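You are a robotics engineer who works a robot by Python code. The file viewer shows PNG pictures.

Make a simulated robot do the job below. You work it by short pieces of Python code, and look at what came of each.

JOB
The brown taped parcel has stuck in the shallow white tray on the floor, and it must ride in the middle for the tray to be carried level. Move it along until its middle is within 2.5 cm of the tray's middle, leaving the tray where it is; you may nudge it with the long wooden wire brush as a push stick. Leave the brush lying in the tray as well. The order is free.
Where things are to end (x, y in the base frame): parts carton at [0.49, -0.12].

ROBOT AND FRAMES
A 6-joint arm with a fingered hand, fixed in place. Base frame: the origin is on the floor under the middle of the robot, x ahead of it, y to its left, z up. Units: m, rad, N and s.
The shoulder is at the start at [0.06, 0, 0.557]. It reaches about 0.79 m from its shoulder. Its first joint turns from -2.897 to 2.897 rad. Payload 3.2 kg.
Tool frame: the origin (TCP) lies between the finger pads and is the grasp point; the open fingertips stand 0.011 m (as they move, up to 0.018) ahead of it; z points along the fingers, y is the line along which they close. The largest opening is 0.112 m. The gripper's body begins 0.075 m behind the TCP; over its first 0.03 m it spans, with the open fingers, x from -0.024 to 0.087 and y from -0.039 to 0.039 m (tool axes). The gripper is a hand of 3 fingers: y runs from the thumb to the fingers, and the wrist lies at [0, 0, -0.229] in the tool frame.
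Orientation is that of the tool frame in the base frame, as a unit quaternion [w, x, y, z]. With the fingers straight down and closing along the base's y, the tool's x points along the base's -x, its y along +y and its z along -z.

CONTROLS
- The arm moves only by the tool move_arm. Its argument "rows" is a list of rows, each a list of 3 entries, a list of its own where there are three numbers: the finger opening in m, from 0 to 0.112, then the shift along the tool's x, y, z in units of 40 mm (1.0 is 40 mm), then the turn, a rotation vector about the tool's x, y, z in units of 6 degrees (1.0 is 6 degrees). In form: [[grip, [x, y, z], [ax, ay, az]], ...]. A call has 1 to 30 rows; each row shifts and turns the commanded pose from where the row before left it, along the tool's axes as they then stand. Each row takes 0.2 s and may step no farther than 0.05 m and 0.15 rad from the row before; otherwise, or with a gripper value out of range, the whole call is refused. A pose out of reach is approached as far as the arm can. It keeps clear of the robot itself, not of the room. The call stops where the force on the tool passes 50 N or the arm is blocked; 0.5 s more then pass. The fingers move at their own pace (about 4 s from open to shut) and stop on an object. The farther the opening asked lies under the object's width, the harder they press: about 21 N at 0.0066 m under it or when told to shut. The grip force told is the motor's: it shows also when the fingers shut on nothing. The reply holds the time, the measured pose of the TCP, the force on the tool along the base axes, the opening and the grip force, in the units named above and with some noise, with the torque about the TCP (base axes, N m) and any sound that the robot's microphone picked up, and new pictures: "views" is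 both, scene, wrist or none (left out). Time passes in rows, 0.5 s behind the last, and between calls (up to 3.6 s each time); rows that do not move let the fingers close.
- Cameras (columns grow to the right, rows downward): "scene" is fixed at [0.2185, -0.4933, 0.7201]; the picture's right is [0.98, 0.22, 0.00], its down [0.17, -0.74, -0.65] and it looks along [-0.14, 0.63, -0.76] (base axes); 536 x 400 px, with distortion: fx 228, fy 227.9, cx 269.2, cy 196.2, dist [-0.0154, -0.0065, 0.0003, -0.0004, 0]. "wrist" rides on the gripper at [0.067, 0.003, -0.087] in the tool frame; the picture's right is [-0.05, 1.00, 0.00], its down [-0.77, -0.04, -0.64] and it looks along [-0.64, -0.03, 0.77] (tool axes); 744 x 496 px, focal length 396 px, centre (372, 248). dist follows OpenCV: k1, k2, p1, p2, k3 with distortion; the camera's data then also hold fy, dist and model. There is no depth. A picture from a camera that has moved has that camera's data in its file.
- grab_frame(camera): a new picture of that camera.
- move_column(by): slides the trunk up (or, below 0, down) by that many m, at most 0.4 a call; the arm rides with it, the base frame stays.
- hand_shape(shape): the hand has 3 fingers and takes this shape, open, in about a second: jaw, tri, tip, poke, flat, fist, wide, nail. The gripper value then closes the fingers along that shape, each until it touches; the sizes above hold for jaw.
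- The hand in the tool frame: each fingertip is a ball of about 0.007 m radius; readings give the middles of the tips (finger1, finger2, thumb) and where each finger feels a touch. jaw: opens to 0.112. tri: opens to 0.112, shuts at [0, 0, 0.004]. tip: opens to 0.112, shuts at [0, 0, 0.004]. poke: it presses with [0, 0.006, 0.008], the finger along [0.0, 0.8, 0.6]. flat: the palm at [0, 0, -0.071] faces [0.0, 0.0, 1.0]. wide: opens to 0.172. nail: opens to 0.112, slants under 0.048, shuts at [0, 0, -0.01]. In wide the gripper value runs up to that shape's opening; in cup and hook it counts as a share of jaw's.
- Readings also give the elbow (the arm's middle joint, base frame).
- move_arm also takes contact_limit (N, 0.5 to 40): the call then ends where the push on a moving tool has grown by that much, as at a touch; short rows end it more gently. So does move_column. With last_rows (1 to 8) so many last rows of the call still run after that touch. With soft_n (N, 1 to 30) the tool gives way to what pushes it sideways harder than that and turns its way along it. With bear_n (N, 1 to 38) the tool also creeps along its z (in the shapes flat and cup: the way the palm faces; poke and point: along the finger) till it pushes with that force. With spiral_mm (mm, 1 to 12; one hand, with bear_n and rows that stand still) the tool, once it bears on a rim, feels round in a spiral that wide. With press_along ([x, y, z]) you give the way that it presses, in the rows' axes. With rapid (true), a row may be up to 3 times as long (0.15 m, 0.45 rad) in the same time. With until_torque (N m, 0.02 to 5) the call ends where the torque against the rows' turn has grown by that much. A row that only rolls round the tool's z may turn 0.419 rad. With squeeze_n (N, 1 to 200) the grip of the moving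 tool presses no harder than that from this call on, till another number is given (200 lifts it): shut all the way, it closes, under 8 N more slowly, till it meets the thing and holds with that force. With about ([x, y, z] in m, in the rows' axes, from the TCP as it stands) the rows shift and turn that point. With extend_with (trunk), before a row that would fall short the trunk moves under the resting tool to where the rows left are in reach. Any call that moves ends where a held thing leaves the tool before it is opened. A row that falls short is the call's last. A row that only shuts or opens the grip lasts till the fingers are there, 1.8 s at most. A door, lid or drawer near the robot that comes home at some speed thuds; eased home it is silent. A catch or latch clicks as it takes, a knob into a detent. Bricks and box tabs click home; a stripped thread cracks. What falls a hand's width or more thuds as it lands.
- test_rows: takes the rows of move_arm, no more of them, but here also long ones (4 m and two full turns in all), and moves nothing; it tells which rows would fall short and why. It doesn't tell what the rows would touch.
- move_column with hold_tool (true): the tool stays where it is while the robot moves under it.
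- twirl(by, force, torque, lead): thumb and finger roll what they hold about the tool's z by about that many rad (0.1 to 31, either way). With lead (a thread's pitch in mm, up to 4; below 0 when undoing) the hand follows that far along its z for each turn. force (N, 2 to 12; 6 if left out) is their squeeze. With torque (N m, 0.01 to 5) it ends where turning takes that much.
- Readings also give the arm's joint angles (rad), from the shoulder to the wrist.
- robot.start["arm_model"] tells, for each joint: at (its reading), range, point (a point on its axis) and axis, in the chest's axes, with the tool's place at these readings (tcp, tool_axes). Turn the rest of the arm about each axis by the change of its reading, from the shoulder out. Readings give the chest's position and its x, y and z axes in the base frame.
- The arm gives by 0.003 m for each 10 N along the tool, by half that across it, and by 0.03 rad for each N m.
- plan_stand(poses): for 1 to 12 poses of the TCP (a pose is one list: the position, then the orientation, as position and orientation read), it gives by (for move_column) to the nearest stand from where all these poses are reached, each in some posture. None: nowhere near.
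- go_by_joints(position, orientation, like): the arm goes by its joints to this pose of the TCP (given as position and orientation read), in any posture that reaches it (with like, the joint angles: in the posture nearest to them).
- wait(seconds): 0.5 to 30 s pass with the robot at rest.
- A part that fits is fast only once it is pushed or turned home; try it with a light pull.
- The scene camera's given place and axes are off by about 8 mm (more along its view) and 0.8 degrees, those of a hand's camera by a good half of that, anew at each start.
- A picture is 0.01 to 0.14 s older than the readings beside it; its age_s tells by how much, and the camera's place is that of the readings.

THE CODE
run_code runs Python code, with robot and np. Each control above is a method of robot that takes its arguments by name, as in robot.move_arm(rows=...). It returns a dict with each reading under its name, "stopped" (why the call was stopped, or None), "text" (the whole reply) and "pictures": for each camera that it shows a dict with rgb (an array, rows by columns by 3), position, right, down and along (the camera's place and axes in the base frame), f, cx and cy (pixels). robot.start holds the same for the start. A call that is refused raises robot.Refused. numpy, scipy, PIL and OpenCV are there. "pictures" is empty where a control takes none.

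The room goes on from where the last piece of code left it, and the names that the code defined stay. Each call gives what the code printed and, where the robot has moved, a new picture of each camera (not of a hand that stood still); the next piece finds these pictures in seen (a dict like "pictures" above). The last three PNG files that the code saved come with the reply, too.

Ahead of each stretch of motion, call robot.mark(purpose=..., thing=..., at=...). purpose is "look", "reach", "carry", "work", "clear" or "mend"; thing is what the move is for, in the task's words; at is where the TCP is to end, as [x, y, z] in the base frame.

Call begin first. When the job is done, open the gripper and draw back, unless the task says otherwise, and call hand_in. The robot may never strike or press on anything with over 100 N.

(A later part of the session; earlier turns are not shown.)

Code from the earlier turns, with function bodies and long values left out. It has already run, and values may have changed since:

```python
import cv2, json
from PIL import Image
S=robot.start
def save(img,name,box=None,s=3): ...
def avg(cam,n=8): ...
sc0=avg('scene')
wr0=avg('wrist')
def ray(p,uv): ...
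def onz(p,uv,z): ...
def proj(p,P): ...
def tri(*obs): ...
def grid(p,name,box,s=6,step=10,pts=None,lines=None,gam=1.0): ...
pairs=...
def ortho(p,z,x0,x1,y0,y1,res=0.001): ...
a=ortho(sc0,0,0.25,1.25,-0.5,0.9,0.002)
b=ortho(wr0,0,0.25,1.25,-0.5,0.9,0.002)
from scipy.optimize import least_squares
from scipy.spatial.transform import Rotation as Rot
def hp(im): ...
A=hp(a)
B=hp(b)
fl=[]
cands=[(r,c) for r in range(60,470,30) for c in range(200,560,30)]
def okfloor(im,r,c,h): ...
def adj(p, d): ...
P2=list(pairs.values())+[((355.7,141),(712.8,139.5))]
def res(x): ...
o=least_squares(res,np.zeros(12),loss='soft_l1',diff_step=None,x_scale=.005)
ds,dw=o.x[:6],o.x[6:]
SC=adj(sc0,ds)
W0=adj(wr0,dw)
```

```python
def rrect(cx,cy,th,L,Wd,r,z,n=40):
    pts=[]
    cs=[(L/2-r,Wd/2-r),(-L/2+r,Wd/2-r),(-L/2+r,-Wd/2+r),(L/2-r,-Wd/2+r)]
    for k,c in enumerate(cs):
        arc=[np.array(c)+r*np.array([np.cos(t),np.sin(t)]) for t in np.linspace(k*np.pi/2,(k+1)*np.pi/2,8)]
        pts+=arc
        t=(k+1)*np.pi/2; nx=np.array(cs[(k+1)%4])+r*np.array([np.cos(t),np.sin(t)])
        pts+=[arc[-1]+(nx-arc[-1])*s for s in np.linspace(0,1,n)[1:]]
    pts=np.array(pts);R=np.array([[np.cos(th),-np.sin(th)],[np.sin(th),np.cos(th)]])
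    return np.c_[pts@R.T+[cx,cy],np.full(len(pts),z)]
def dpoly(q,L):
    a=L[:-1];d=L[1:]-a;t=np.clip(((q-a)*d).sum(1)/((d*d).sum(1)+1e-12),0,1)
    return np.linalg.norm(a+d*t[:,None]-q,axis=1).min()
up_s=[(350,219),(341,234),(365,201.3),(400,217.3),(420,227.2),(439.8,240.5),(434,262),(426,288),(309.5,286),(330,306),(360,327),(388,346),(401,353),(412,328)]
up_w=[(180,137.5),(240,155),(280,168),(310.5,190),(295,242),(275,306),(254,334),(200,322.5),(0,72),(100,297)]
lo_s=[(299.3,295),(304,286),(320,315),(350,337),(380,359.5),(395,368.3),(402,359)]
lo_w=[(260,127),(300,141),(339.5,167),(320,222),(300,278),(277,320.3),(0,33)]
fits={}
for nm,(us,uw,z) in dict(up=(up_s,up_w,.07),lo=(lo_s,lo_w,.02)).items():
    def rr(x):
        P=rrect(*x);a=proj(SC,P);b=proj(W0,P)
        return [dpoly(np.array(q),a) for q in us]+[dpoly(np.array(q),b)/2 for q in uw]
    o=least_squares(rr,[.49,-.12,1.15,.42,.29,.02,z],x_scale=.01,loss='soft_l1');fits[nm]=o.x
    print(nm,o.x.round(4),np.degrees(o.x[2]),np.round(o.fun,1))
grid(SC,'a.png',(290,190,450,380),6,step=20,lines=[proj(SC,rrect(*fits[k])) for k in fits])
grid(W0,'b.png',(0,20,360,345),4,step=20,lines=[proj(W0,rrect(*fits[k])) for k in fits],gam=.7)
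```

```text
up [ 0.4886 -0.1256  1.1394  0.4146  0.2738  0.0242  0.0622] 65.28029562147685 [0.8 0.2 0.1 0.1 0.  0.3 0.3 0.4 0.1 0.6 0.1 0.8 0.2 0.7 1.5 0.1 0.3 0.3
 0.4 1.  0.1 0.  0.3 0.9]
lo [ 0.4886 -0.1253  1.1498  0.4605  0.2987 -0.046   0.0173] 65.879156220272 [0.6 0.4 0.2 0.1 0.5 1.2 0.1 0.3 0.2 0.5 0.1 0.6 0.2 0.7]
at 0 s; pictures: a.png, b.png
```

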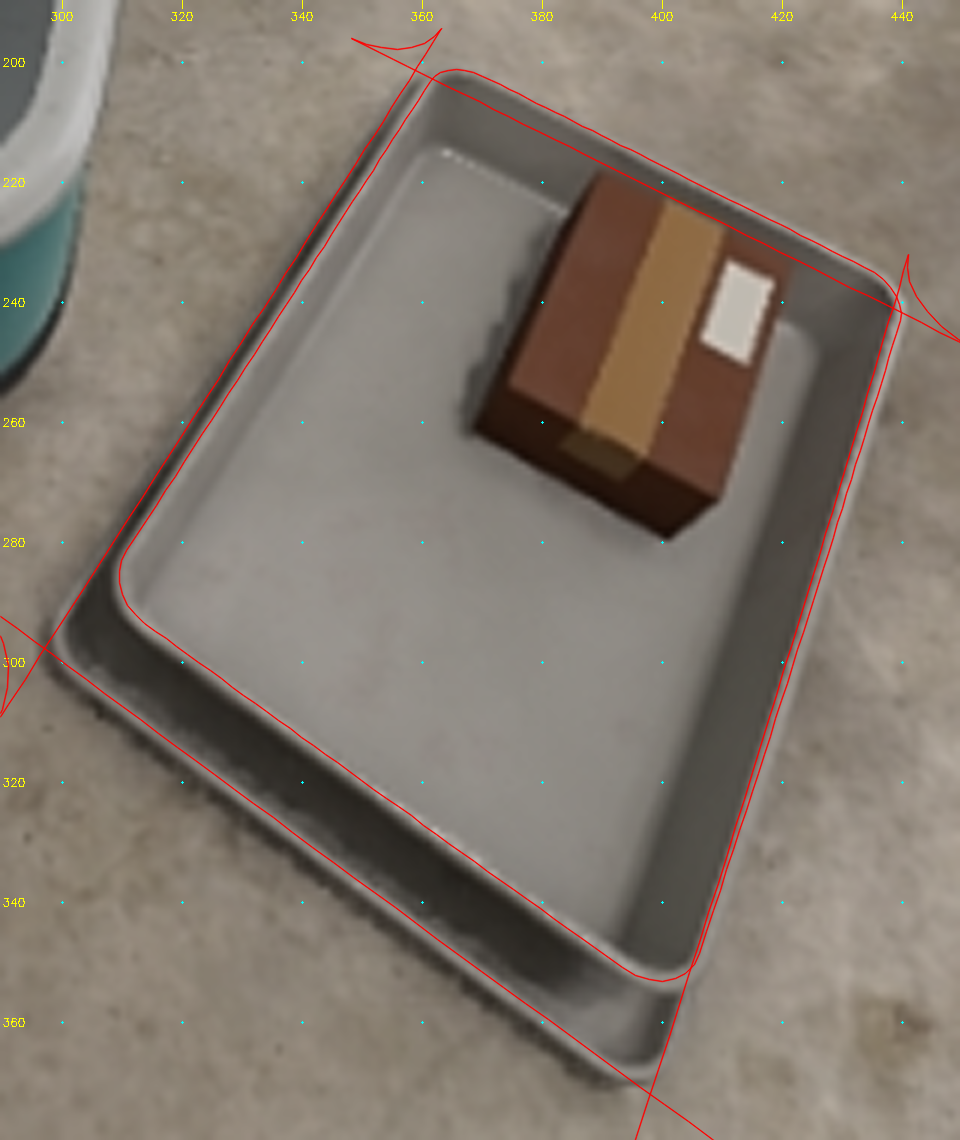

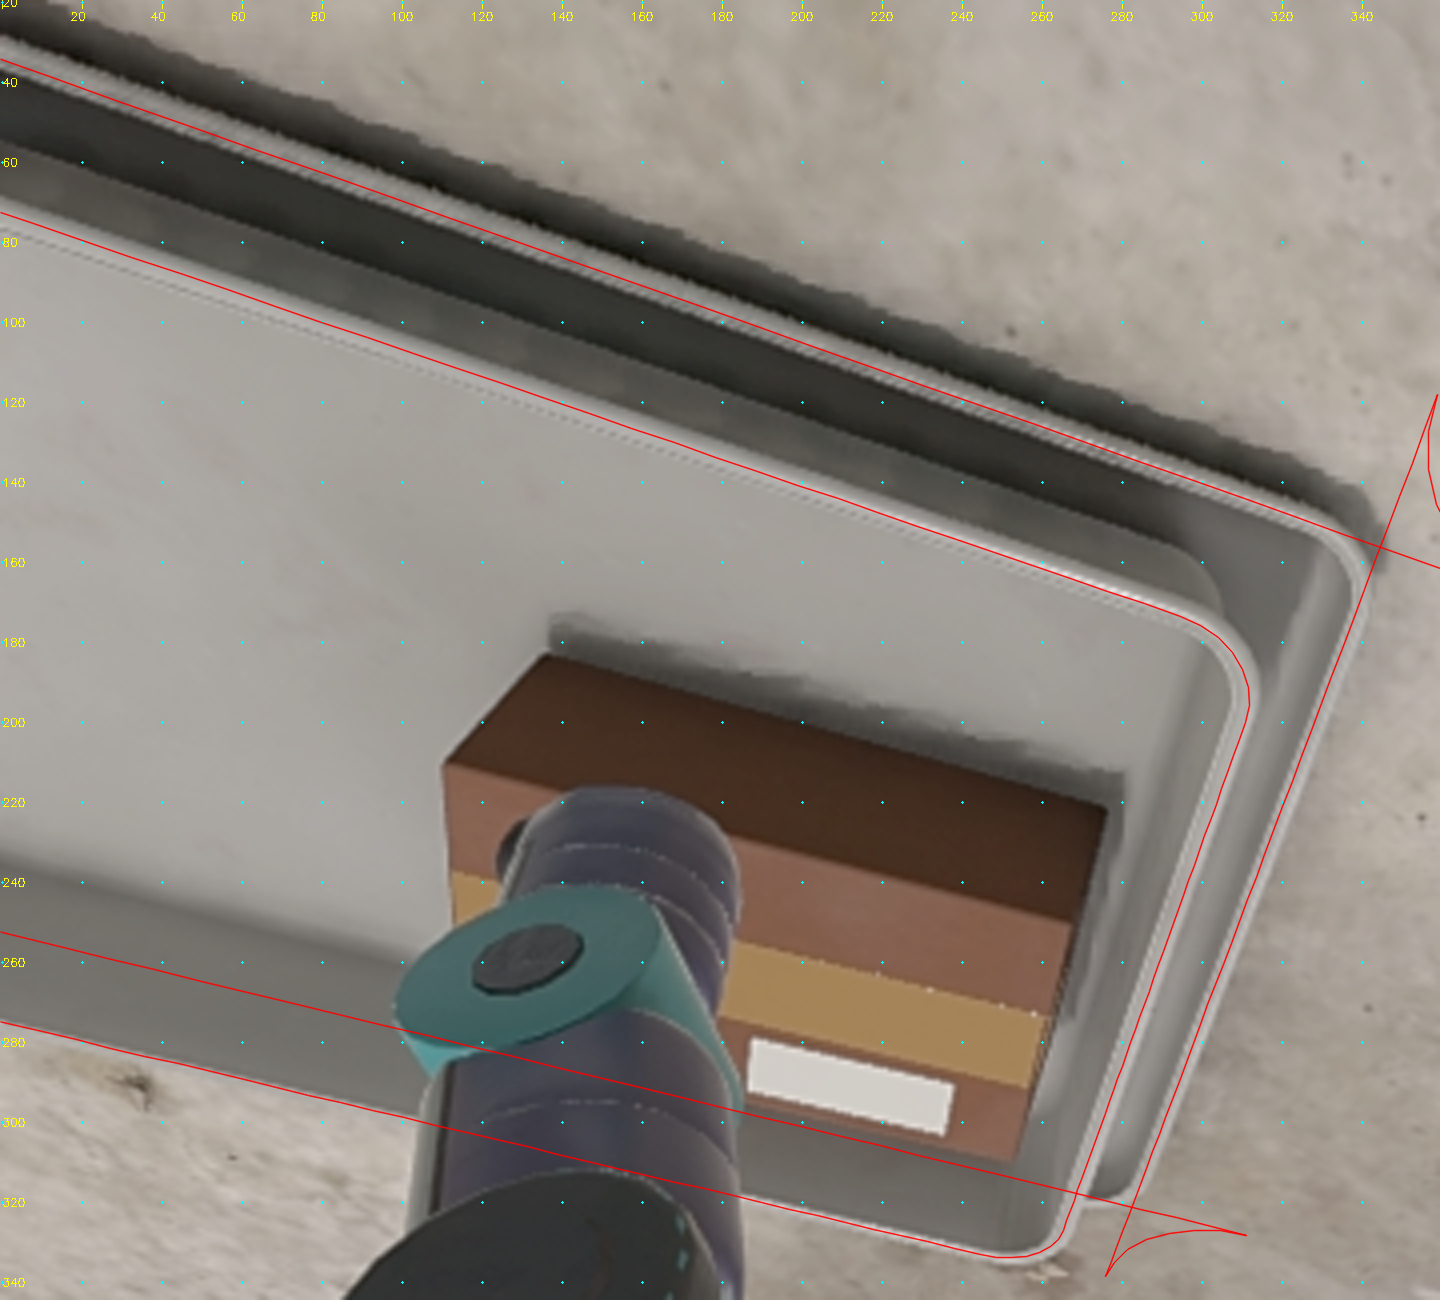

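```python
from scipy.spatial.transform import Slerp
from scipy.interpolate import CubicSpline, PchipInterpolator
def Rq(q): return Rot.from_quat([q[1],q[2],q[3],q[0]])
def qR(R): x,y,z,w=R.as_quat(); return [float(w),float(x),float(y),float(z)]
R0=Rq([0,0,1,0])
def ori(yaw,tilt=0):
    # tool -x points to heading yaw (deg), dipped by tilt (deg)
    return Rot.from_euler('z',yaw,degrees=True)*Rot.from_euler('y',tilt,degrees=True)*R0
def mkrows(p0,Ra,poses):
    rows=[];p=np.array(p0,float);R=Ra
    for q,Rn,g in poses:
        d=R.inv().apply(np.array(q)-p); w=(R.inv()*Rn).as_rotvec()
        rows.append([float(g),[float(v) for v in d/.04],[float(v) for v in np.degrees(w)/6]]);p=np.array(q,float);R=Rn
    return rows
def lim(rows): return len(rows),round(max(np.linalg.norm(r[1]) for r in rows)*.04,4),round(max(np.linalg.norm(r[2]) for r in rows)*np.radians(6),3)
def ease(n,a=.25):
    t=(np.arange(n)+.5)/n; v=np.minimum(1,np.minimum(t,1-t)/a); return np.cumsum(v)/v.sum()
def bez(P,s):
    P=[np.array(p,float) for p in P]
    while len(P)>1: P=[a+(b-a)*s for a,b in zip(P[:-1],P[1:])]
    return P[0]
def show(r):
    for k in ('stopped','clock','position','orientation','force','ft_torque','width','finger_force','fingertips','joint angles'): print(k,r.get(k))
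    for k in r:
        if k not in S and k!='pictures': print(k,r[k])
for uv in [(600,128.5),(585,126),(724,135),(461,120)]: print(uv,onz(W0,uv,.032).round(4))
for uv in [(650,121),(650,142),(520,106),(520,138)]: print(uv,onz(W0,uv,.031).round(4))
print(ori(240,50).apply([-1,0,0]),ori(240,50).apply([0,0,1]))
G=np.array([.4255,.436,.034])
tipL=np.array([-.10,0,.002])
def tcp_for(tip,R): return np.array(tip)-R.apply(tipL)
Rp=ori(-120,55)
poses=[(G+[0,0,.09],ori(83.4),.055),(G,ori(83.4),.055),(G+[0,0,.1],ori(83.4),.02),([.52,.33,.2],ori(20,10),.02),([.6,.2,.22],ori(-50,30),.02),(tcp_for([.617,.026,.1],Rp),Rp,.02),(tcp_for([.617,.026,.05],Rp),Rp,.02),
 (tcp_for([.55,-.055,.035],ori(-128,35)),ori(-128,35),.02),([.45,-.05,.16],ori(-115,0),.02),([.40,-.1,.04],ori(-115,0),.02)]
print(robot.test_rows(rows=mkrows(S['position'],R0,poses))['text'])
```

```text
(600, 128.5) [0.4212 0.4089 0.032 ]
(585, 126) [0.4178 0.393  0.032 ]
(724, 135) [0.4343 0.538  0.032 ]
(461, 120) [0.4055 0.2673 0.032 ]
(650, 121) [0.4161 0.4572 0.031 ]
(650, 142) [0.4389 0.466  0.031 ]
(520, 106) [0.3946 0.324  0.031 ]
(520, 138) [0.428  0.3302 0.031 ]
[-0.3213938  -0.5566704  -0.76604444] [ 0.38302222  0.66341395 -0.64278761]
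would fall short: row 1, 2, 3, 4, 5, 6, 7 (row 1: the arm is stretched; short by 0.046 m and 0.192 rad; another posture of the arm reaches the last pose; with extend_with the robot looks for a place from which the rows are in reach)
fingertips at the last pose, as now bent (base frame): [[0.46, -0.117, 0.035], [0.452, -0.135, 0.035], [0.343, -0.073, 0.036]]
at 0 s; pictures: scene, wrist
```

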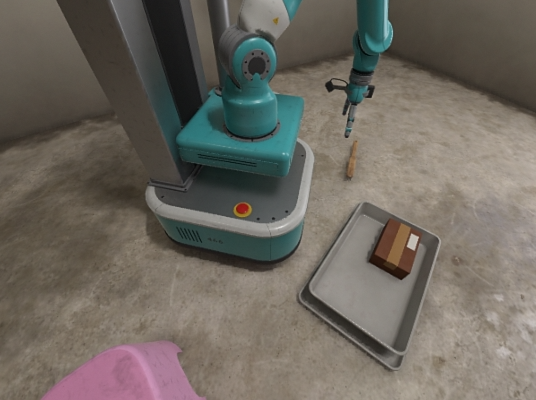

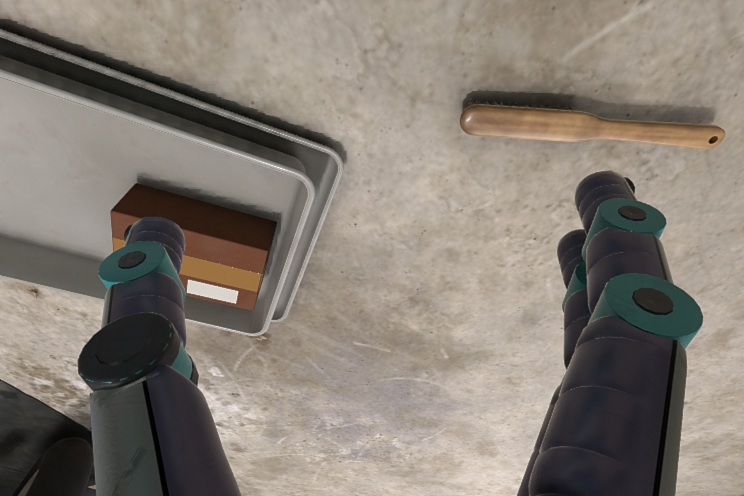

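```python
M=S['arm_model']; at=np.array(M['at']); PT=np.array(M['point']); AX=np.array(M['axis']); RG=np.array(M['range'])
idx=[0,1,3,4,5,6]
def fk(q,cz=.5578,full=False):
    R=np.eye(3);t=np.zeros(3);pts=[];axs=[]
    for i in idx:
        pts.append(R@PT[i]+t+[0,0,cz]);axs.append(R@AX[i])
        Ri=Rot.from_rotvec(AX[i]/np.linalg.norm(AX[i])*(q[i]-at[i])).as_matrix()
        t=R@(PT[i]-Ri@PT[i])+t;R=R@Ri
    p=R@np.array(M['tcp'])+t+[0,0,cz];Rt=Rot.from_matrix(R@np.array(M['tool_axes']).T)
    return (p,Rt,np.array(pts),np.array(axs)) if full else (p,Rt)
def ik(p,R,q0,cz):
    q=np.array(q0,float)
    for it in range(80):
        pc,Rc,pts,axs=fk(q,cz,True)
        e=np.r_[np.array(p)-pc,.2*(R*Rc.inv()).as_rotvec()]
        if np.linalg.norm(e)<1e-5:break
        J=np.vstack([np.cross(axs,pc-pts).T,.2*axs.T])
        dq=J.T@np.linalg.solve(J@J.T+1e-5*np.eye(6),e); dq*=min(1,.2/np.abs(dq).max())
        q[idx]+=dq;q=np.clip(q,RG[:,0],RG[:,1])
    return q,np.linalg.norm(e)
for e in (0.035,.2,.3,.4,.5,.6,.8,1.0):
    q=at.copy();q[3]=e;_,_,pts,_=fk(q,full=True);print(e,np.linalg.norm(pts[4]-pts[1]).round(4))
def wd(p,R,cz=.518): return np.linalg.norm(np.array(p)+R.apply([0,0,-.229])-[.06,0,cz])
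bd=np.array([np.cos(np.radians(83.7)),np.sin(np.radians(83.7)),0]); bend=np.array([.4358,.538,.031])
for L in (.09,.10,.11,.12):
    for psi in (0,10,15,20):
        print(L,psi,[round(wd(bend-bd*L-[0,0,.004],Rot.from_rotvec(-bd*np.radians(psi))*ori(83.7,-ph)),3) for ph in (15,20,25,30,35,40,45)])
tc=fits['up'][:2];th=fits['up'][2];U=np.array([np.cos(th),np.sin(th),0]);V=np.array([np.sin(th),-np.cos(th),0]);TC=np.r_[tc,0]
uvz=lambda P:np.array([(P-TC)@U,(P-TC)@V,P[2]]).round(4)
for uv,z in [((267.6,250.3),.067),((253.2,310.3),.067),((291.6,242),.063),((272,306),.063),((298.2,242),.063)]: print(uv,uvz(onz(W0,uv,z)))
```

```text
0.035 0.558
0.2 0.5609
0.3 0.5609
0.4 0.5594
0.5 0.5565
0.6 0.5522
0.8 0.5396
1.0 0.5216
0.09 0 [np.float64(0.595), np.float64(0.584), np.float64(0.575), np.float64(0.568), np.float64(0.563), np.float64(0.56), np.float64(0.559)]
0.09 10 [np.float64(0.577), np.float64(0.566), np.float64(0.558), np.float64(0.551), np.float64(0.547), np.float64(0.545), np.float64(0.545)]
0.09 15 [np.float64(0.57), np.float64(0.56), np.float64(0.551), np.float64(0.545), np.float64(0.541), np.float64(0.539), np.float64(0.54)]
0.09 20 [np.float64(0.565), np.float64(0.555), np.float64(0.546), np.float64(0.54), np.float64(0.536), np.float64(0.535), np.float64(0.536)]
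0.1 0 [np.float64(0.588), np.float64(0.577), np.float64(0.568), np.float64(0.561), np.float64(0.557), np.float64(0.554), np.float64(0.553)]
0.1 10 [np.float64(0.57), np.float64(0.559), np.float64(0.551), np.float64(0.545), np.float64(0.54), np.float64(0.539), np.float64(0.539)]
0.1 15 [np.float64(0.563), np.float64(0.553), np.float64(0.544), np.float64(0.538), np.float64(0.534), np.float64(0.533), np.float64(0.534)]
0.1 20 [np.float64(0.558), np.float64(0.547), np.float64(0.539), np.float64(0.533), np.float64(0.53), np.float64(0.528), np.float64(0.53)]
0.11 0 [np.float64(0.581), np.float64(0.57), np.float64(0.562), np.float64(0.555), np.float64(0.55), np.float64(0.548), np.float64(0.547)]
0.11 10 [np.float64(0.562), np.float64(0.552), np.float64(0.544), np.float64(0.538), np.float64(0.534), np.float64(0.533), np.float64(0.533)]
0.11 15 [np.float64(0.555), np.float64(0.545), np.float64(0.537), np.float64(0.531), np.float64(0.528), np.float64(0.527), np.float64(0.528)]
0.11 20 [np.float64(0.55), np.float64(0.54), np.float64(0.532), np.float64(0.526), np.float64(0.523), np.float64(0.522), np.float64(0.524)]
0.12 0 [np.float64(0.574), np.float64(0.564), np.float64(0.555), np.float64(0.549), np.float64(0.544), np.float64(0.542), np.float64(0.542)]
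0.12 10 [np.float64(0.555), np.float64(0.545), np.float64(0.537), np.float64(0.531), np.float64(0.528), np.float64(0.527), np.float64(0.528)]
0.12 15 [np.float64(0.548), np.float64(0.538), np.float64(0.531), np.float64(0.525), np.float64(0.522), np.float64(0.521), np.float64(0.522)]
0.12 20 [np.float64(0.543), np.float64(0.533), np.float64(0.525), np.float64(0.52), np.float64(0.517), np.float64(0.516), np.float64(0.518)]
(267.6, 250.3) [ 0.1798 -0.0309  0.067 ]
(253.2, 310.3) [0.1847 0.0785 0.067 ]
(291.6, 242) [ 0.2027 -0.05    0.063 ]
(272, 306) [0.2062 0.0655 0.063 ]
(298.2, 242) [ 0.2098 -0.0528  0.063 ]
at 0 s; pictures: none, as the robot has not moved
```

```python
PH,PS,L=27,5,.114
Bw=ori(83.7)                                   # brush frame (-x to the handle end, z down)
Rg=Rot.from_rotvec(-bd*np.radians(PS))*ori(83.7,-PH)
G=bend-bd*L+[0,0,.001]
BT=Bw.inv()*Rg; tipL=Rg.inv().apply(bend-G); print(G,tipL,wd(G,Rg))
def bpose(tip,h,dip,lam=0,rho=0):
    B=Rot.from_rotvec(-U*np.radians(lam))*ori(h,dip)*Rot.from_euler('x',rho,degrees=True); R=B*BT
    return np.array(tip)-R.apply(tipL),R
W=lambda u,v,z:TC+U*u+V*v+[0,0,z]
for dip in (40,50,60,70):
    print(dip,[round(float(wd(*bpose(W(.192,.052,.05),-114,dip,l))),3) for l in (0,10,15,20,25,30)])
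def sim(poses,q,cz=.518,pr=1):
    out=[]
    for i,(p,R,*_) in enumerate(poses):
        q2,e=ik(p,R,q,cz)
        if pr and (i%pr==0 or i==len(poses)-1): print(i,np.round(p,3),q2[idx].round(2),round(e,4),'dq',np.abs(q2-q).max().round(2))
        q=q2
    return q
p0=np.array(S['position'])-[0,0,.04]
PG=G-Rg.apply([0,0,.08])
sl=Slerp([0,1],Rot.concatenate([R0,Rg]))
app=[(bez([p0,PG-Rg.apply([0,0,.07]),PG],s),sl(min(s,1)),.055) for s in ease(16)]
q=sim(app,at,pr=2); qg=sim([(G,Rg)],q)
print(robot.plan_stand(poses=[list(map(float,G))+qR(Rg)])['text'])
```

```text
[0.42329029 0.42468845 0.032     ] [-1.01122481e-01  8.71557427e-05  5.26425329e-02] 0.5442046198271692
40 [0.614, 0.572, 0.553, 0.535, 0.52, 0.507]
50 [0.591, 0.547, 0.527, 0.508, 0.492, 0.478]
60 [0.574, 0.53, 0.51, 0.491, 0.474, 0.46]
70 [0.566, 0.523, 0.503, 0.485, 0.469, 0.456]
0 [0.318 0.188 0.291] [-0.63  0.57  2.18 -0.11  0.44 -1.07] 0.0 dq 0.02
2 [0.332 0.216 0.27 ] [-0.67  0.67  2.1  -0.1   0.37 -1.12] 0.0 dq 0.06
4 [0.355 0.262 0.233] [-0.73  0.83  1.95 -0.06  0.27 -1.28] 0.0 dq 0.09
6 [0.376 0.304 0.198] [-0.76  0.99  1.79  0.09  0.18 -1.6 ] 0.0 dq 0.19
8 [0.392 0.339 0.166] [-0.77  1.12  1.64  0.6   0.12 -2.3 ] 0.0 dq 0.42
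10 [0.404 0.365 0.138] [-0.76  1.25  1.5   1.24  0.15 -3.  ] 0.0408 dq 0.27
12 [0.411 0.382 0.115] [-0.74  1.35  1.38  1.46  0.23 -3.  ] 0.1393 dq 0.06
14 [0.413 0.389 0.104] [-0.73  1.41  1.32  1.48  0.28 -3.  ] 0.1751 dq 0.02
15 [0.413 0.389 0.103] [-0.73  1.41  1.31  1.48  0.29 -3.  ] 0.1791 dq 0.01
0 [0.423 0.425 0.032] [-0.77  1.77  0.73  0.75  0.36 -3.  ] 0.0273 dq 0.73
by: None
at 0 s; pictures: scene, wrist
```

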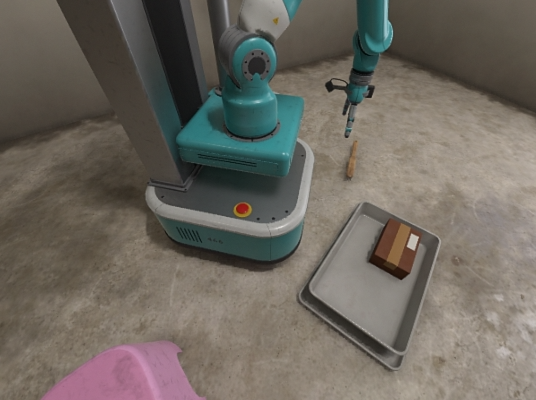

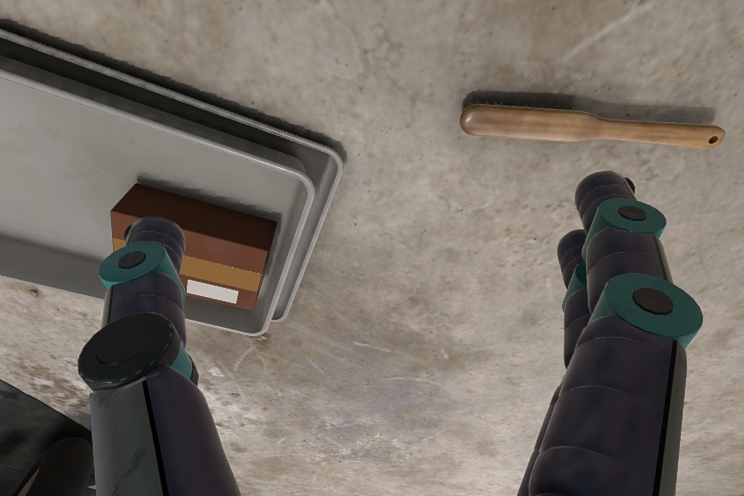

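```python
def allik(p,R,cz=.518):
    sols=[]
    az=-np.arctan2(p[1],p[0]-.06)
    for q4 in (-2.4,-.8,.8,2.4):
        for q5 in (-.7,.7):
            for q6 in (-2,0,2):
                q,e=ik(p,R,[az,1.5,0,1.1,q4,q5,q6],cz)
                if e<2e-4 and not any(np.abs(q-s).max()<.05 for s in sols): sols.append(q)
    return sols
for L_,ph,ps in [(.114,27,5),(.114,25,10),(.114,20,10),(.114,20,15),(.114,25,20),(.12,22,12),(.15,15,8),(.16,20,5),(.16,15,10),(.17,10,10),(.17,20,15)]:
    Rg_=Rot.from_rotvec(-bd*np.radians(ps))*ori(83.7,-ph);G_=bend-bd*L_+[0,0,.001]
    print(L_,ph,ps,wd(G_,Rg_).round(3),[s[idx].round(2).tolist() for s in allik(G_,Rg_)],robot.plan_stand(poses=[list(map(float,G_))+qR(Rg_)])['text'])
```

```text
0.114 27 5 0.544 [[-0.77, 1.77, 0.73, -2.21, -0.36, 0.18]] by: None
0.114 25 10 0.539 [[-0.81, 1.74, 0.81, -2.33, -0.22, 0.22]] by: None
0.114 20 10 0.547 [[-0.84, 1.77, 0.69, -2.82, -0.35, 0.8], [-0.84, 1.77, 0.69, 0.14, 0.35, -2.52]] by: None
0.114 20 15 0.54 [[-0.87, 1.74, 0.79, -0.11, 0.2, -2.21]] by: None
0.114 25 20 0.527 [[-0.87, 1.71, 0.95, 0.35, -0.08, -2.55], [-0.87, 1.71, 0.95, -2.83, 0.08, 0.55]] by: None
0.12 22 12 0.536 [[-0.83, 1.72, 0.84, -2.68, -0.19, 0.55], [-0.83, 1.72, 0.84, 0.36, 0.19, -2.68]] by: None
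0.15 15 8 0.535 [[-0.8, 1.69, 0.85, 0.08, 0.36, -2.49]] by: None
0.16 20 5 0.525 [[-0.74, 1.66, 0.97, -2.35, -0.29, 0.24]] by: None
0.16 15 10 0.525 [[-0.8, 1.66, 0.96, 0.06, 0.24, -2.43]] by: None
0.17 10 10 0.529 [[-0.82, 1.66, 0.92, -0.2, 0.36, -2.23]] by: None
0.17 20 15 0.502 [[-0.79, 1.61, 1.17, -0.26, -0.09, -1.98], [-0.79, 1.61, 1.17, 2.84, 0.09, 1.12]] by: 0.0
at 0 s; pictures: scene, wrist
```

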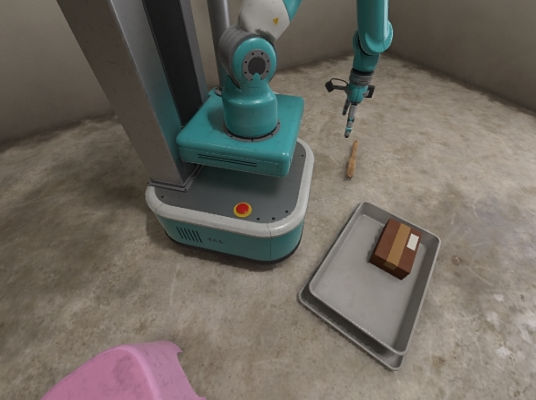

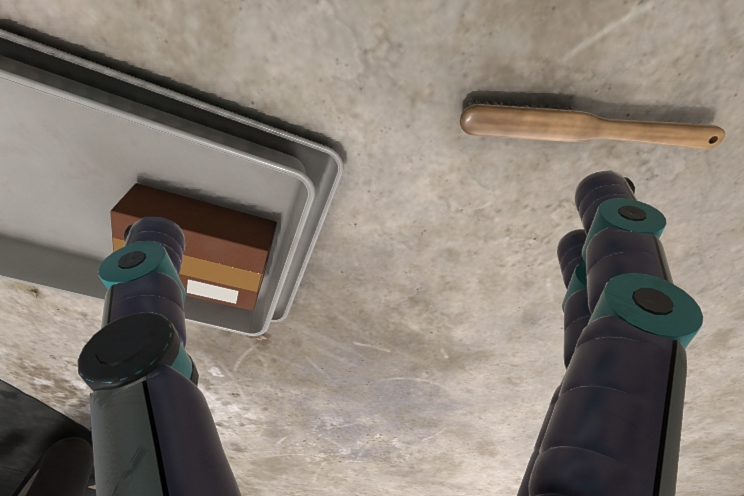

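```python
def test(poses,p=None,R=None):
    return robot.test_rows(rows=mkrows(p0 if p is None else p,R0 if R is None else R,poses))['text']
for L_,ph,ps in [(.114,20,10),(.114,22,10),(.114,20,15),(.12,22,12),(.12,20,10),(.15,15,8),(.16,15,5),(.16,15,10),(.17,10,10)]:
    Rg_=Rot.from_rotvec(-bd*np.radians(ps))*ori(83.7,-ph);G_=bend-bd*L_+[0,0,.001]
    print(L_,ph,ps,wd(G_,Rg_).round(3),test([(G_+[0,0,.07],Rg_,.055),(G_,Rg_,.055)]))
```

```text
0.114 20 10 0.547 every row is in reach
fingertips at the last pose, as now bent (base frame): [[0.363, 0.423, 0.053], [0.364, 0.442, 0.06], [0.486, 0.419, 0.079]]
0.114 22 10 0.543 every row is in reach
fingertips at the last pose, as now bent (base frame): [[0.363, 0.424, 0.053], [0.364, 0.442, 0.06], [0.486, 0.419, 0.079]]
0.114 20 15 0.54 every row is in reach
fingertips at the last pose, as now bent (base frame): [[0.365, 0.423, 0.048], [0.365, 0.442, 0.055], [0.485, 0.419, 0.084]]
0.12 22 12 0.536 every row is in reach
fingertips at the last pose, as now bent (base frame): [[0.363, 0.418, 0.051], [0.363, 0.436, 0.058], [0.485, 0.413, 0.081]]
0.12 20 10 0.543 every row is in reach
fingertips at the last pose, as now bent (base frame): [[0.362, 0.417, 0.053], [0.363, 0.436, 0.06], [0.485, 0.413, 0.079]]
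0.15 15 8 0.535 every row is in reach
fingertips at the last pose, as now bent (base frame): [[0.358, 0.387, 0.056], [0.36, 0.406, 0.061], [0.482, 0.383, 0.077]]
0.16 15 5 0.534 every row is in reach
fingertips at the last pose, as now bent (base frame): [[0.356, 0.377, 0.059], [0.358, 0.397, 0.064], [0.481, 0.373, 0.073]]
0.16 15 10 0.525 every row is in reach
fingertips at the last pose, as now bent (base frame): [[0.358, 0.377, 0.054], [0.359, 0.396, 0.059], [0.48, 0.373, 0.079]]
0.17 10 10 0.529 every row is in reach
fingertips at the last pose, as now bent (base frame): [[0.356, 0.366, 0.054], [0.358, 0.386, 0.058], [0.479, 0.363, 0.079]]
at 0 s; pictures: scene, wrist
```

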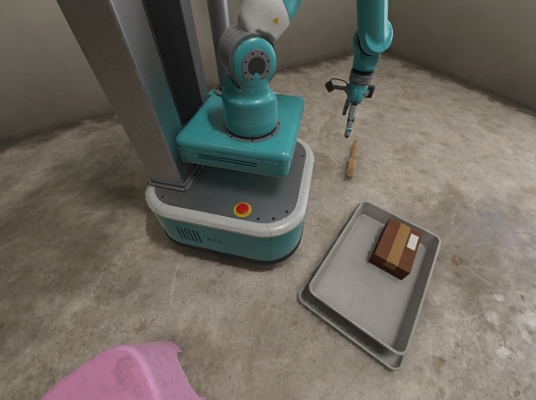

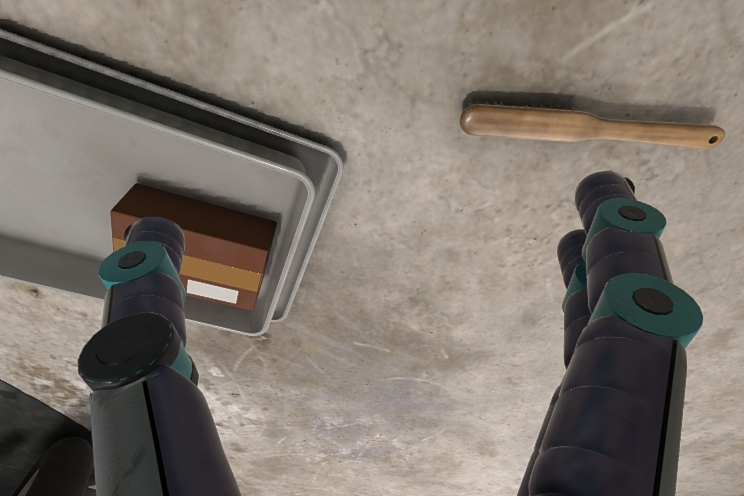

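```python
PH,PS,L=20,9,.118
Rg=Rot.from_rotvec(-bd*np.radians(PS))*ori(83.7,-PH)
G=bend-bd*L+[0,0,.001]
BT=Bw.inv()*Rg; tipL=Rg.inv().apply(bend-G); print(G,tipL,wd(G,Rg))
PG=G-Rg.apply([0,0,.02])+[0,0,.05]
sl=Slerp([0,1],Rot.concatenate([R0,Rg]))
app=[(bez([p0,PG+[-.005,-.015,.09],PG],s),sl(min(s,1)),.055) for s in ease(14)]
q=sim(app,at,pr=2); qg=sim([(G,Rg)],q)
for dip in (45,55,65):
    for l in (10,15,20,25):
        p,R=bpose(W(.192,.052,.05),-114,dip,l)
        print(dip,l,wd(p,R).round(3),[s[idx].round(2).tolist() for s in allik(p,R)])
def carry(pe,h1,dip1,l1,n=30):
    out=[]
    for s in ease(n,.12):
        B=Rot.from_rotvec(-U*np.radians(l1*s))*ori(83.7+(h1-83.7)*s,dip1*s)
        out.append((bez([G+[0,0,.06],G+[0,-.03,.2],pe+[-.05,.05,.05],pe],s),B*BT,0))
    return out
pe,Re=bpose(W(.20,.05,.09),-114,55,17)
c=carry(pe,-114,55,17);print(lim(mkrows(G+[0,0,.06],Rg,c)))
q=sim(c,qg,pr=2)
```

```text
[0.42285135 0.42071261 0.032     ] [-0.11054592  0.00015643  0.0412865 ] 0.5457037785611469
0 [0.319 0.19  0.29 ] [-0.63  0.58  2.18 -0.12  0.45 -1.07] 0.0 dq 0.02
2 [0.339 0.233 0.268] [-0.71  0.7   2.03 -0.15  0.42 -1.11] 0.0 dq 0.09
4 [0.368 0.298 0.231] [-0.79  0.9   1.77 -0.19  0.4  -1.26] 0.0 dq 0.12
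6 [0.391 0.349 0.194] [-0.83  1.08  1.55 -0.19  0.37 -1.49] 0.0 dq 0.13
8 [0.407 0.386 0.158] [-0.84  1.24  1.35 -0.1   0.32 -1.81] 0.0 dq 0.18
10 [0.417 0.408 0.123] [-0.83  1.38  1.19  0.12  0.27 -2.29] 0.0 dq 0.26
12 [0.419 0.414 0.103] [-0.82  1.45  1.13  0.34  0.24 -2.66] 0.0 dq 0.15
13 [0.419 0.414 0.101] [-0.82  1.46  1.12  0.37  0.24 -2.71] 0.0 dq 0.05
0 [0.423 0.421 0.032] [-0.82  1.76  0.71  0.19  0.36 -2.58] 0.0 dq 0.41
45 10 0.565 []
45 15 0.544 [[-0.07, 1.56, 0.73, 0.38, 0.74, -0.28]]
45 20 0.525 [[-0.09, 1.48, 0.96, -2.29, -0.5, 2.99], [-0.09, 1.48, 0.96, 0.6, 0.5, -0.4]]
45 25 0.508 [[-0.12, 1.43, 1.12, -2.04, -0.31, 2.62], [-0.12, 1.43, 1.12, 0.94, 0.31, -0.68]]
55 10 0.548 [[0.04, 1.6, 0.67, 0.55, 0.95, -0.58]]
55 15 0.528 [[0.02, 1.49, 0.94, -1.97, -0.74, 2.75], [0.02, 1.49, 0.94, 0.79, 0.74, -0.77]]
55 20 0.509 [[0.0, 1.43, 1.12, -1.76, -0.59, 2.41], [0.0, 1.43, 1.12, 1.08, 0.59, -1.03]]
55 25 0.491 [[-0.02, 1.4, 1.25, -1.44, -0.5, 2.01], [-0.02, 1.4, 1.25, 1.44, 0.5, -1.39]]
65 10 0.541 [[0.13, 1.58, 0.78, -1.81, -1.04, 2.78], [0.13, 1.58, 0.78, 0.77, 1.04, -0.92]]
65 15 0.521 [[0.12, 1.5, 1.0, -1.69, -0.89, 2.47], [0.12, 1.5, 1.0, 0.99, 0.89, -1.14]]
65 20 0.503 [[0.1, 1.44, 1.17, -1.51, -0.8, 2.17], [0.11, 1.44, 1.17, 1.22, 0.8, -1.39]]
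65 25 0.486 [[0.09, 1.41, 1.29, -1.29, -0.75, 1.87], [0.09, 1.41, 1.29, 1.46, 0.75, -1.66]]
(30, np.float64(0.0185), np.float64(0.136))
0 [0.423 0.42  0.094] [-0.83  1.51  1.04  0.24  0.28 -2.57] 0.0 dq 0.33
2 [0.424 0.415 0.111] [-0.86  1.45  1.09 -0.15  0.31 -2.06] 0.0 dq 0.31
4 [0.429 0.401 0.137] [-0.89  1.38  1.09 -0.48  0.49 -1.58] 0.0 dq 0.18
6 [0.438 0.382 0.159] [-0.88  1.36  1.04 -0.57  0.72 -1.4 ] 0.0 dq 0.12
8 [0.451 0.359 0.177] [-0.85  1.36  0.94 -0.59  0.95 -1.3 ] 0.0 dq 0.11
10 [0.466 0.332 0.191] [-0.79  1.38  0.83 -0.6   1.15 -1.24] 0.0 dq 0.1
12 [0.483 0.303 0.202] [-0.7   1.41  0.71 -0.58  1.32 -1.18] 0.0 dq 0.08
14 [0.502 0.272 0.209] [-0.61  1.44  0.6  -0.55  1.45 -1.11] 0.0 dq 0.06
16 [0.522 0.241 0.212] [-0.5   1.47  0.52 -0.49  1.52 -1.03] 0.0 dq 0.05
18 [0.542 0.211 0.213] [-0.39  1.48  0.5  -0.39  1.52 -0.92] 0.0 dq 0.06
20 [0.562 0.182 0.211] [-0.28  1.45  0.57 -0.24  1.41 -0.8 ] 0.0 dq 0.08
22 [0.58  0.156 0.206] [-0.18  1.41  0.7  -0.04  1.23 -0.69] 0.0 dq 0.11
24 [0.597 0.134 0.199] [-0.1   1.37  0.86  0.22  1.01 -0.63] 0.0 dq 0.14
26 [0.611 0.116 0.189] [-0.03  1.35  1.02  0.57  0.79 -0.68] 0.0 dq 0.19
28 [0.618 0.109 0.184] [-0.    1.34  1.11  0.84  0.68 -0.8 ] 0.0 dq 0.11
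29 [0.619 0.108 0.183] [ 0.    1.34  1.12  0.88  0.67 -0.82] 0.0 dq 0.04
at 0 s; pictures: none, as the robot has not moved
```

```python
robot.mark(purpose="reach",thing="long wooden wire brush",at=[float(v) for v in G])
r=robot.move_column(by=-0.04); print(r['position'],r['orientation'],r['chest position'],r['trunk travel left (down, up)'])
p0=np.array(r['position']);Ra=Rq(r['orientation'])
PG=G-Rg.apply([0,0,.015])+[0,0,.045]
app=[(bez([p0,PG+[-.005,-.015,.09],PG],s),sl(min(s,1)),.055) for s in ease(15)]
rows=mkrows(p0,Ra,app);print(lim(rows))
r=robot.move_arm(rows=rows);show(r);print(PG,qR(Rg),r['chest position'])
cmd=(PG,Rg)
```

```text
[0.3159, 0.1835, 0.2932] [0.0, 0.0, 1.0, 0.0] [0.0005, -0.0009, 0.5165] [0.0, 0.59]
(15, np.float64(0.0386), np.float64(0.136))
stopped None
clock 4.8
position [0.4202, 0.416, 0.0906]
orientation [0.181, -0.665, 0.722, 0.057]
force [-0.8, -0.6, 0.1]
ft_torque [-0.02, -0.05, 0.02]
width 0.0541
finger_force 0.0
fingertips [[0.0097, 0.034, 0.0043], [-0.0095, 0.0339, 0.0036], [0.0, -0.035, 0.0037]]
joint angles [-0.822, 1.501, 0.0, 1.068, 0.346, 0.251, -2.684]
joints allow a turn about the tool's z of [5.76, -0.349]
[0.42009669 0.41585525 0.09092185] [0.18050204891576827, -0.6651699500846553, 0.7222261835125768, 0.057942106368725176] [0.0005, -0.0009, 0.5166]
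at 5 s; pictures: scene, wrist
```

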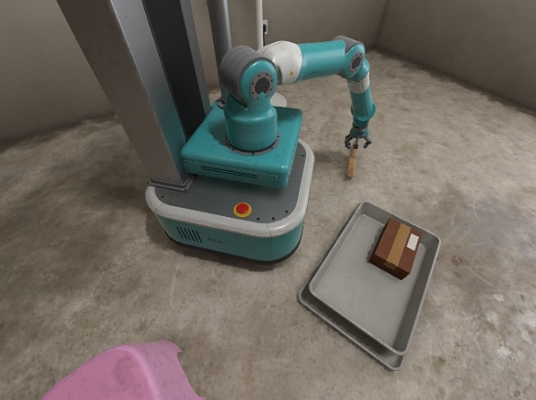

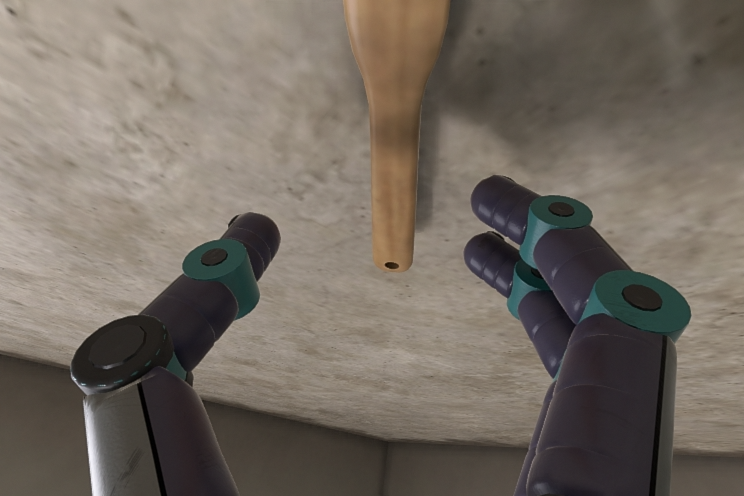

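```python
wr1=avg('wrist',6);W1=adj(wr1,dw)
grid(W1,'a.png',(330,0,470,290),5,step=20,gam=.8)
grid(W1,'b.png',(365,235,425,285),16,step=5,gam=.8)
grid(W0,'c.png',(670,110,735,155),16,step=5,gam=.8)
print(tri((W1,(391.5,265.3)),(W0,(712.8,139.5))),tri((W1,(391.5,265.3)),(W0,(712.8,139.5)),(SC,(355.7,141))))
```

```text
(array([0.4312, 0.5167, 0.0451]), [0.001, 0.001]) (array([0.4328, 0.5184, 0.0431]), [0.0021, 0.0007, 0.0021])
at 5 s; pictures: a.png, b.png, c.png
```

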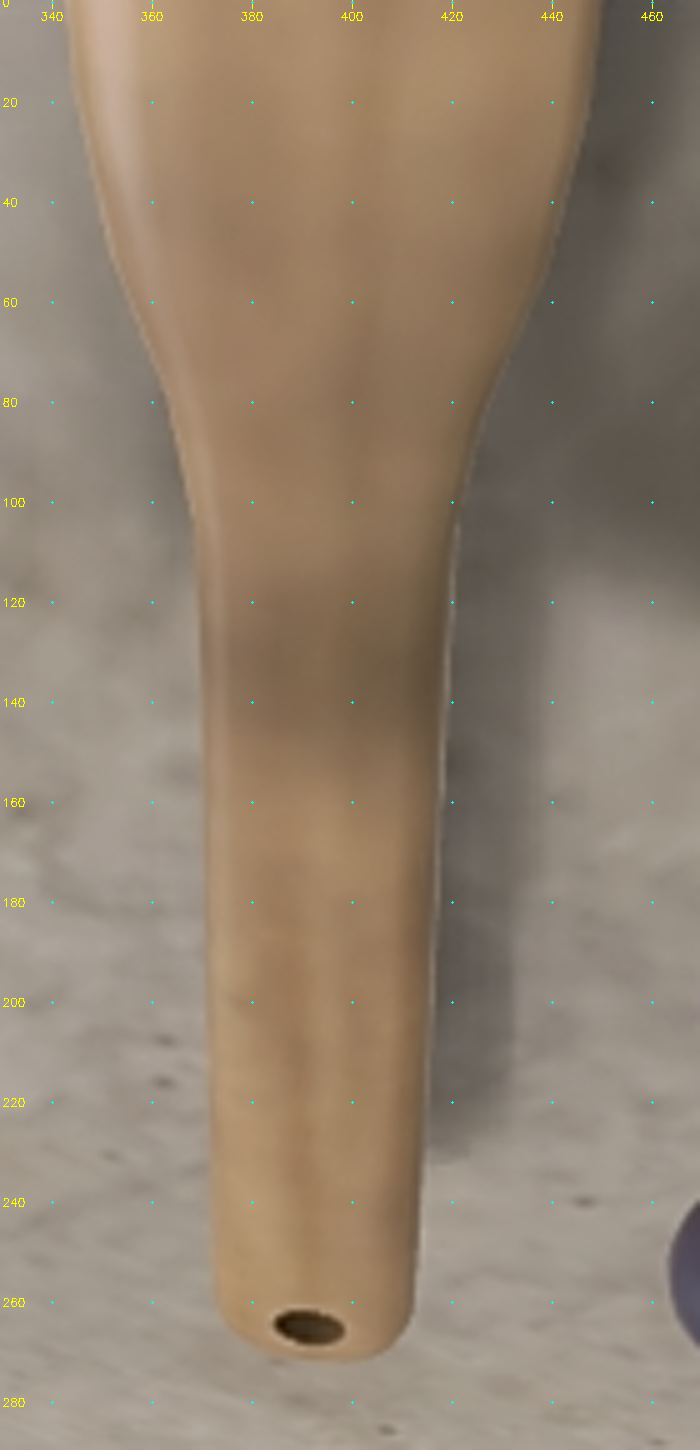

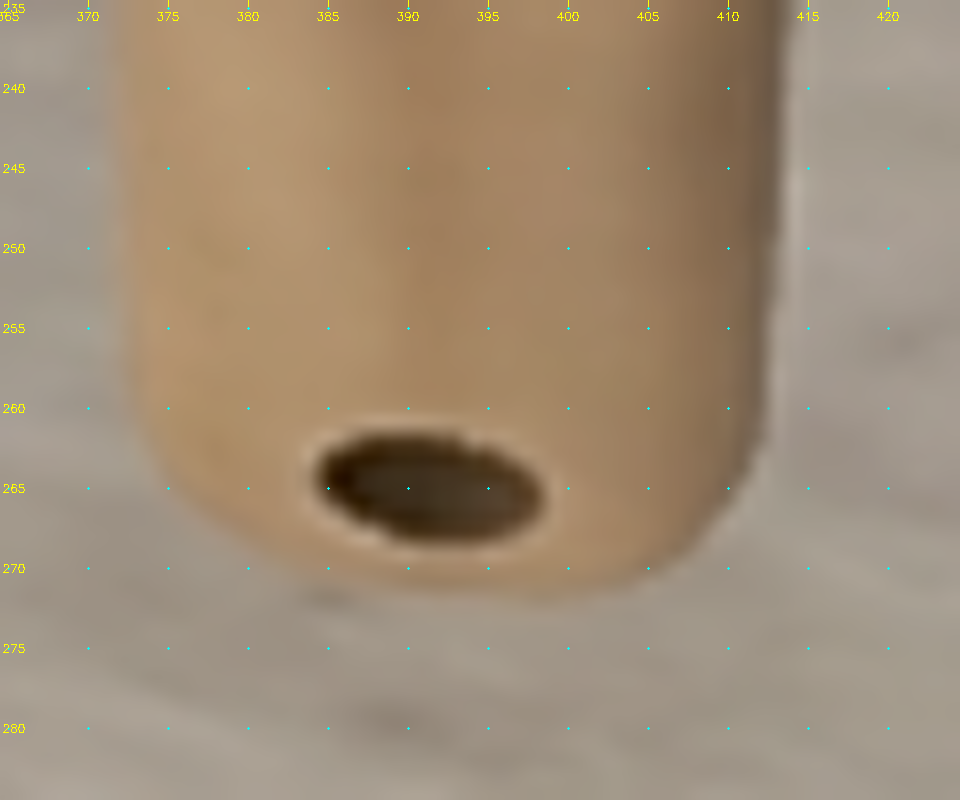

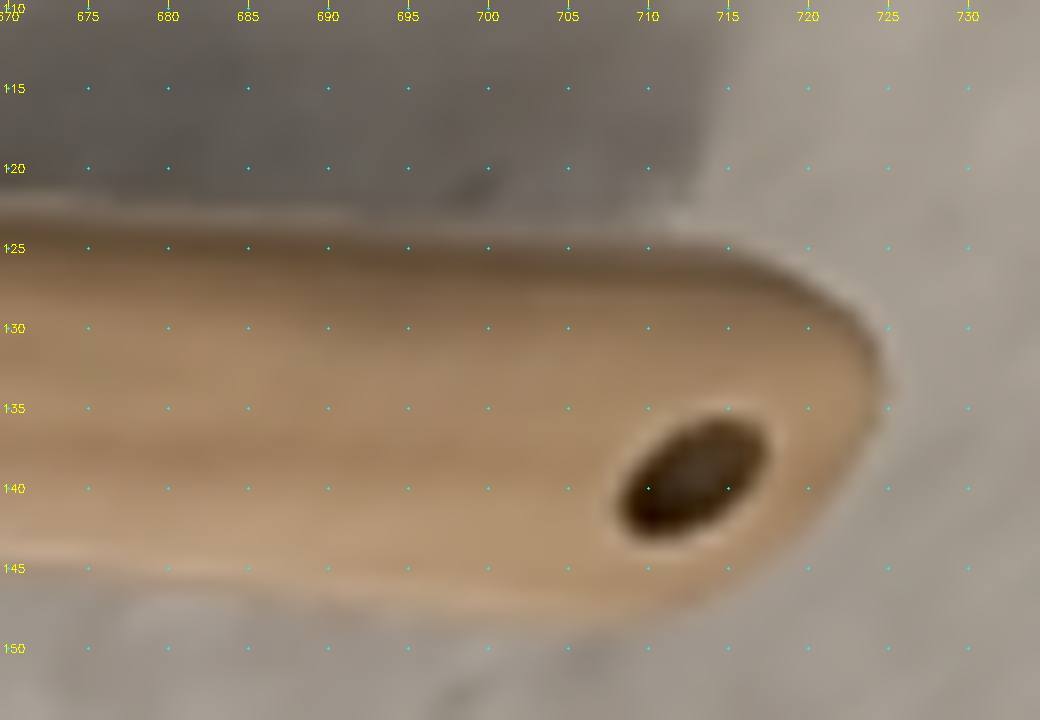

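```python
def fmatch(pa,pb,qa,qb,box,res=.0015,h=26,m=10,stepp=26,thr=.75,z=0):
    # pa,pb adjusted cams for rectifying
    x0,x1,y0,y1=box
    a=ortho(pa,z,*box,res);b=ortho(pb,z,*box,res);A=hp(a);B=hp(b);out=[]
    for r in range(h+m,a.shape[0]-h-m,stepp):
        for c in range(h+m,a.shape[1]-h-m,stepp):
            if not(okfloor(a,r,c,h+5) and okfloor(b,r,c,h+5)): continue
            Pb=np.array([x1-r*res,y1-c*res,z])
            if (Pb-pa['position'])@pa['along']<0 or (Pb-pb['position'])@pb['along']<0: continue
            R=cv2.matchTemplate(A[r-h-m:r+h+m,c-h-m:c+h+m],B[r-h:r+h,c-h:c+h],cv2.TM_CCOEFF_NORMED)
            _,mx,_,(j,i)=cv2.minMaxLoc(R)
            if mx<thr or not(0<i<2*m and 0<j<2*m): continue
            di=.5*(R[i-1,j]-R[i+1,j])/(R[i-1,j]-2*R[i,j]+R[i+1,j]); dj=.5*(R[i,j-1]-R[i,j+1])/(R[i,j-1]-2*R[i,j]+R[i,j+1])
            Pa=np.array([x1-(r+i+di-m)*res,y1-(c+j+dj-m)*res,z])
            out.append((proj(pa,Pa)[0],proj(pb,Pb)[0],Pb,Pa-Pb,mx))
    return out,a,b
m01,a,b=fmatch(W0,W1,None,None,(.2,.9,.3,1.0),thr=.7)
for o_ in m01: print(o_[2][:2].round(2),o_[3][:2].round(4),round(o_[4],2))
ms1,a2,b2=fmatch(SC,W1,None,None,(.1,.9,.3,1.0),res=.002,h=22,stepp=22,thr=.7)
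print(len(ms1))
for o_ in ms1: print(o_[2][:2].round(2),o_[3][:2].round(4),round(o_[4],2))
Image.fromarray(np.hstack([a,b])).save('a.png')
grid(W1,'b.png',(450,160,560,300),7,step=10,gam=.7)
grid(W1,'c.png',(200,195,300,290),7,step=10,gam=.7)
```

```text
19
[0.75 0.63] [ 0.0055 -0.0026] 0.77
[0.7  0.94] [0.0062 0.0039] 0.78
[0.66 0.94] [0.0053 0.0043] 0.84
[0.66 0.89] [0.005  0.0029] 0.76
[0.62 0.94] [0.0051 0.0043] 0.88
[0.62 0.89] [0.0049 0.0023] 0.94
[0.62 0.85] [0.0045 0.001 ] 0.93
[0.57 0.94] [0.0051 0.0038] 0.88
[0.57 0.89] [0.0045 0.0019] 0.93
[0.57 0.85] [0.0045 0.0011] 0.94
[0.57 0.8 ] [ 0.0043 -0.0003] 0.88
[0.53 0.94] [0.0057 0.0036] 0.85
[0.53 0.89] [0.0039 0.0017] 0.88
[0.53 0.85] [0.0041 0.0014] 0.87
[0.53 0.8 ] [ 0.0043 -0.    ] 0.91
[0.53 0.76] [ 0.0041 -0.0009] 0.93
[0.53 0.72] [ 0.0023 -0.0012] 0.81
[0.48 0.72] [ 0.0044 -0.0011] 0.73
[0.48 0.67] [ 0.0038 -0.002 ] 0.88
at 5 s; pictures: a.png, b.png, c.png
```

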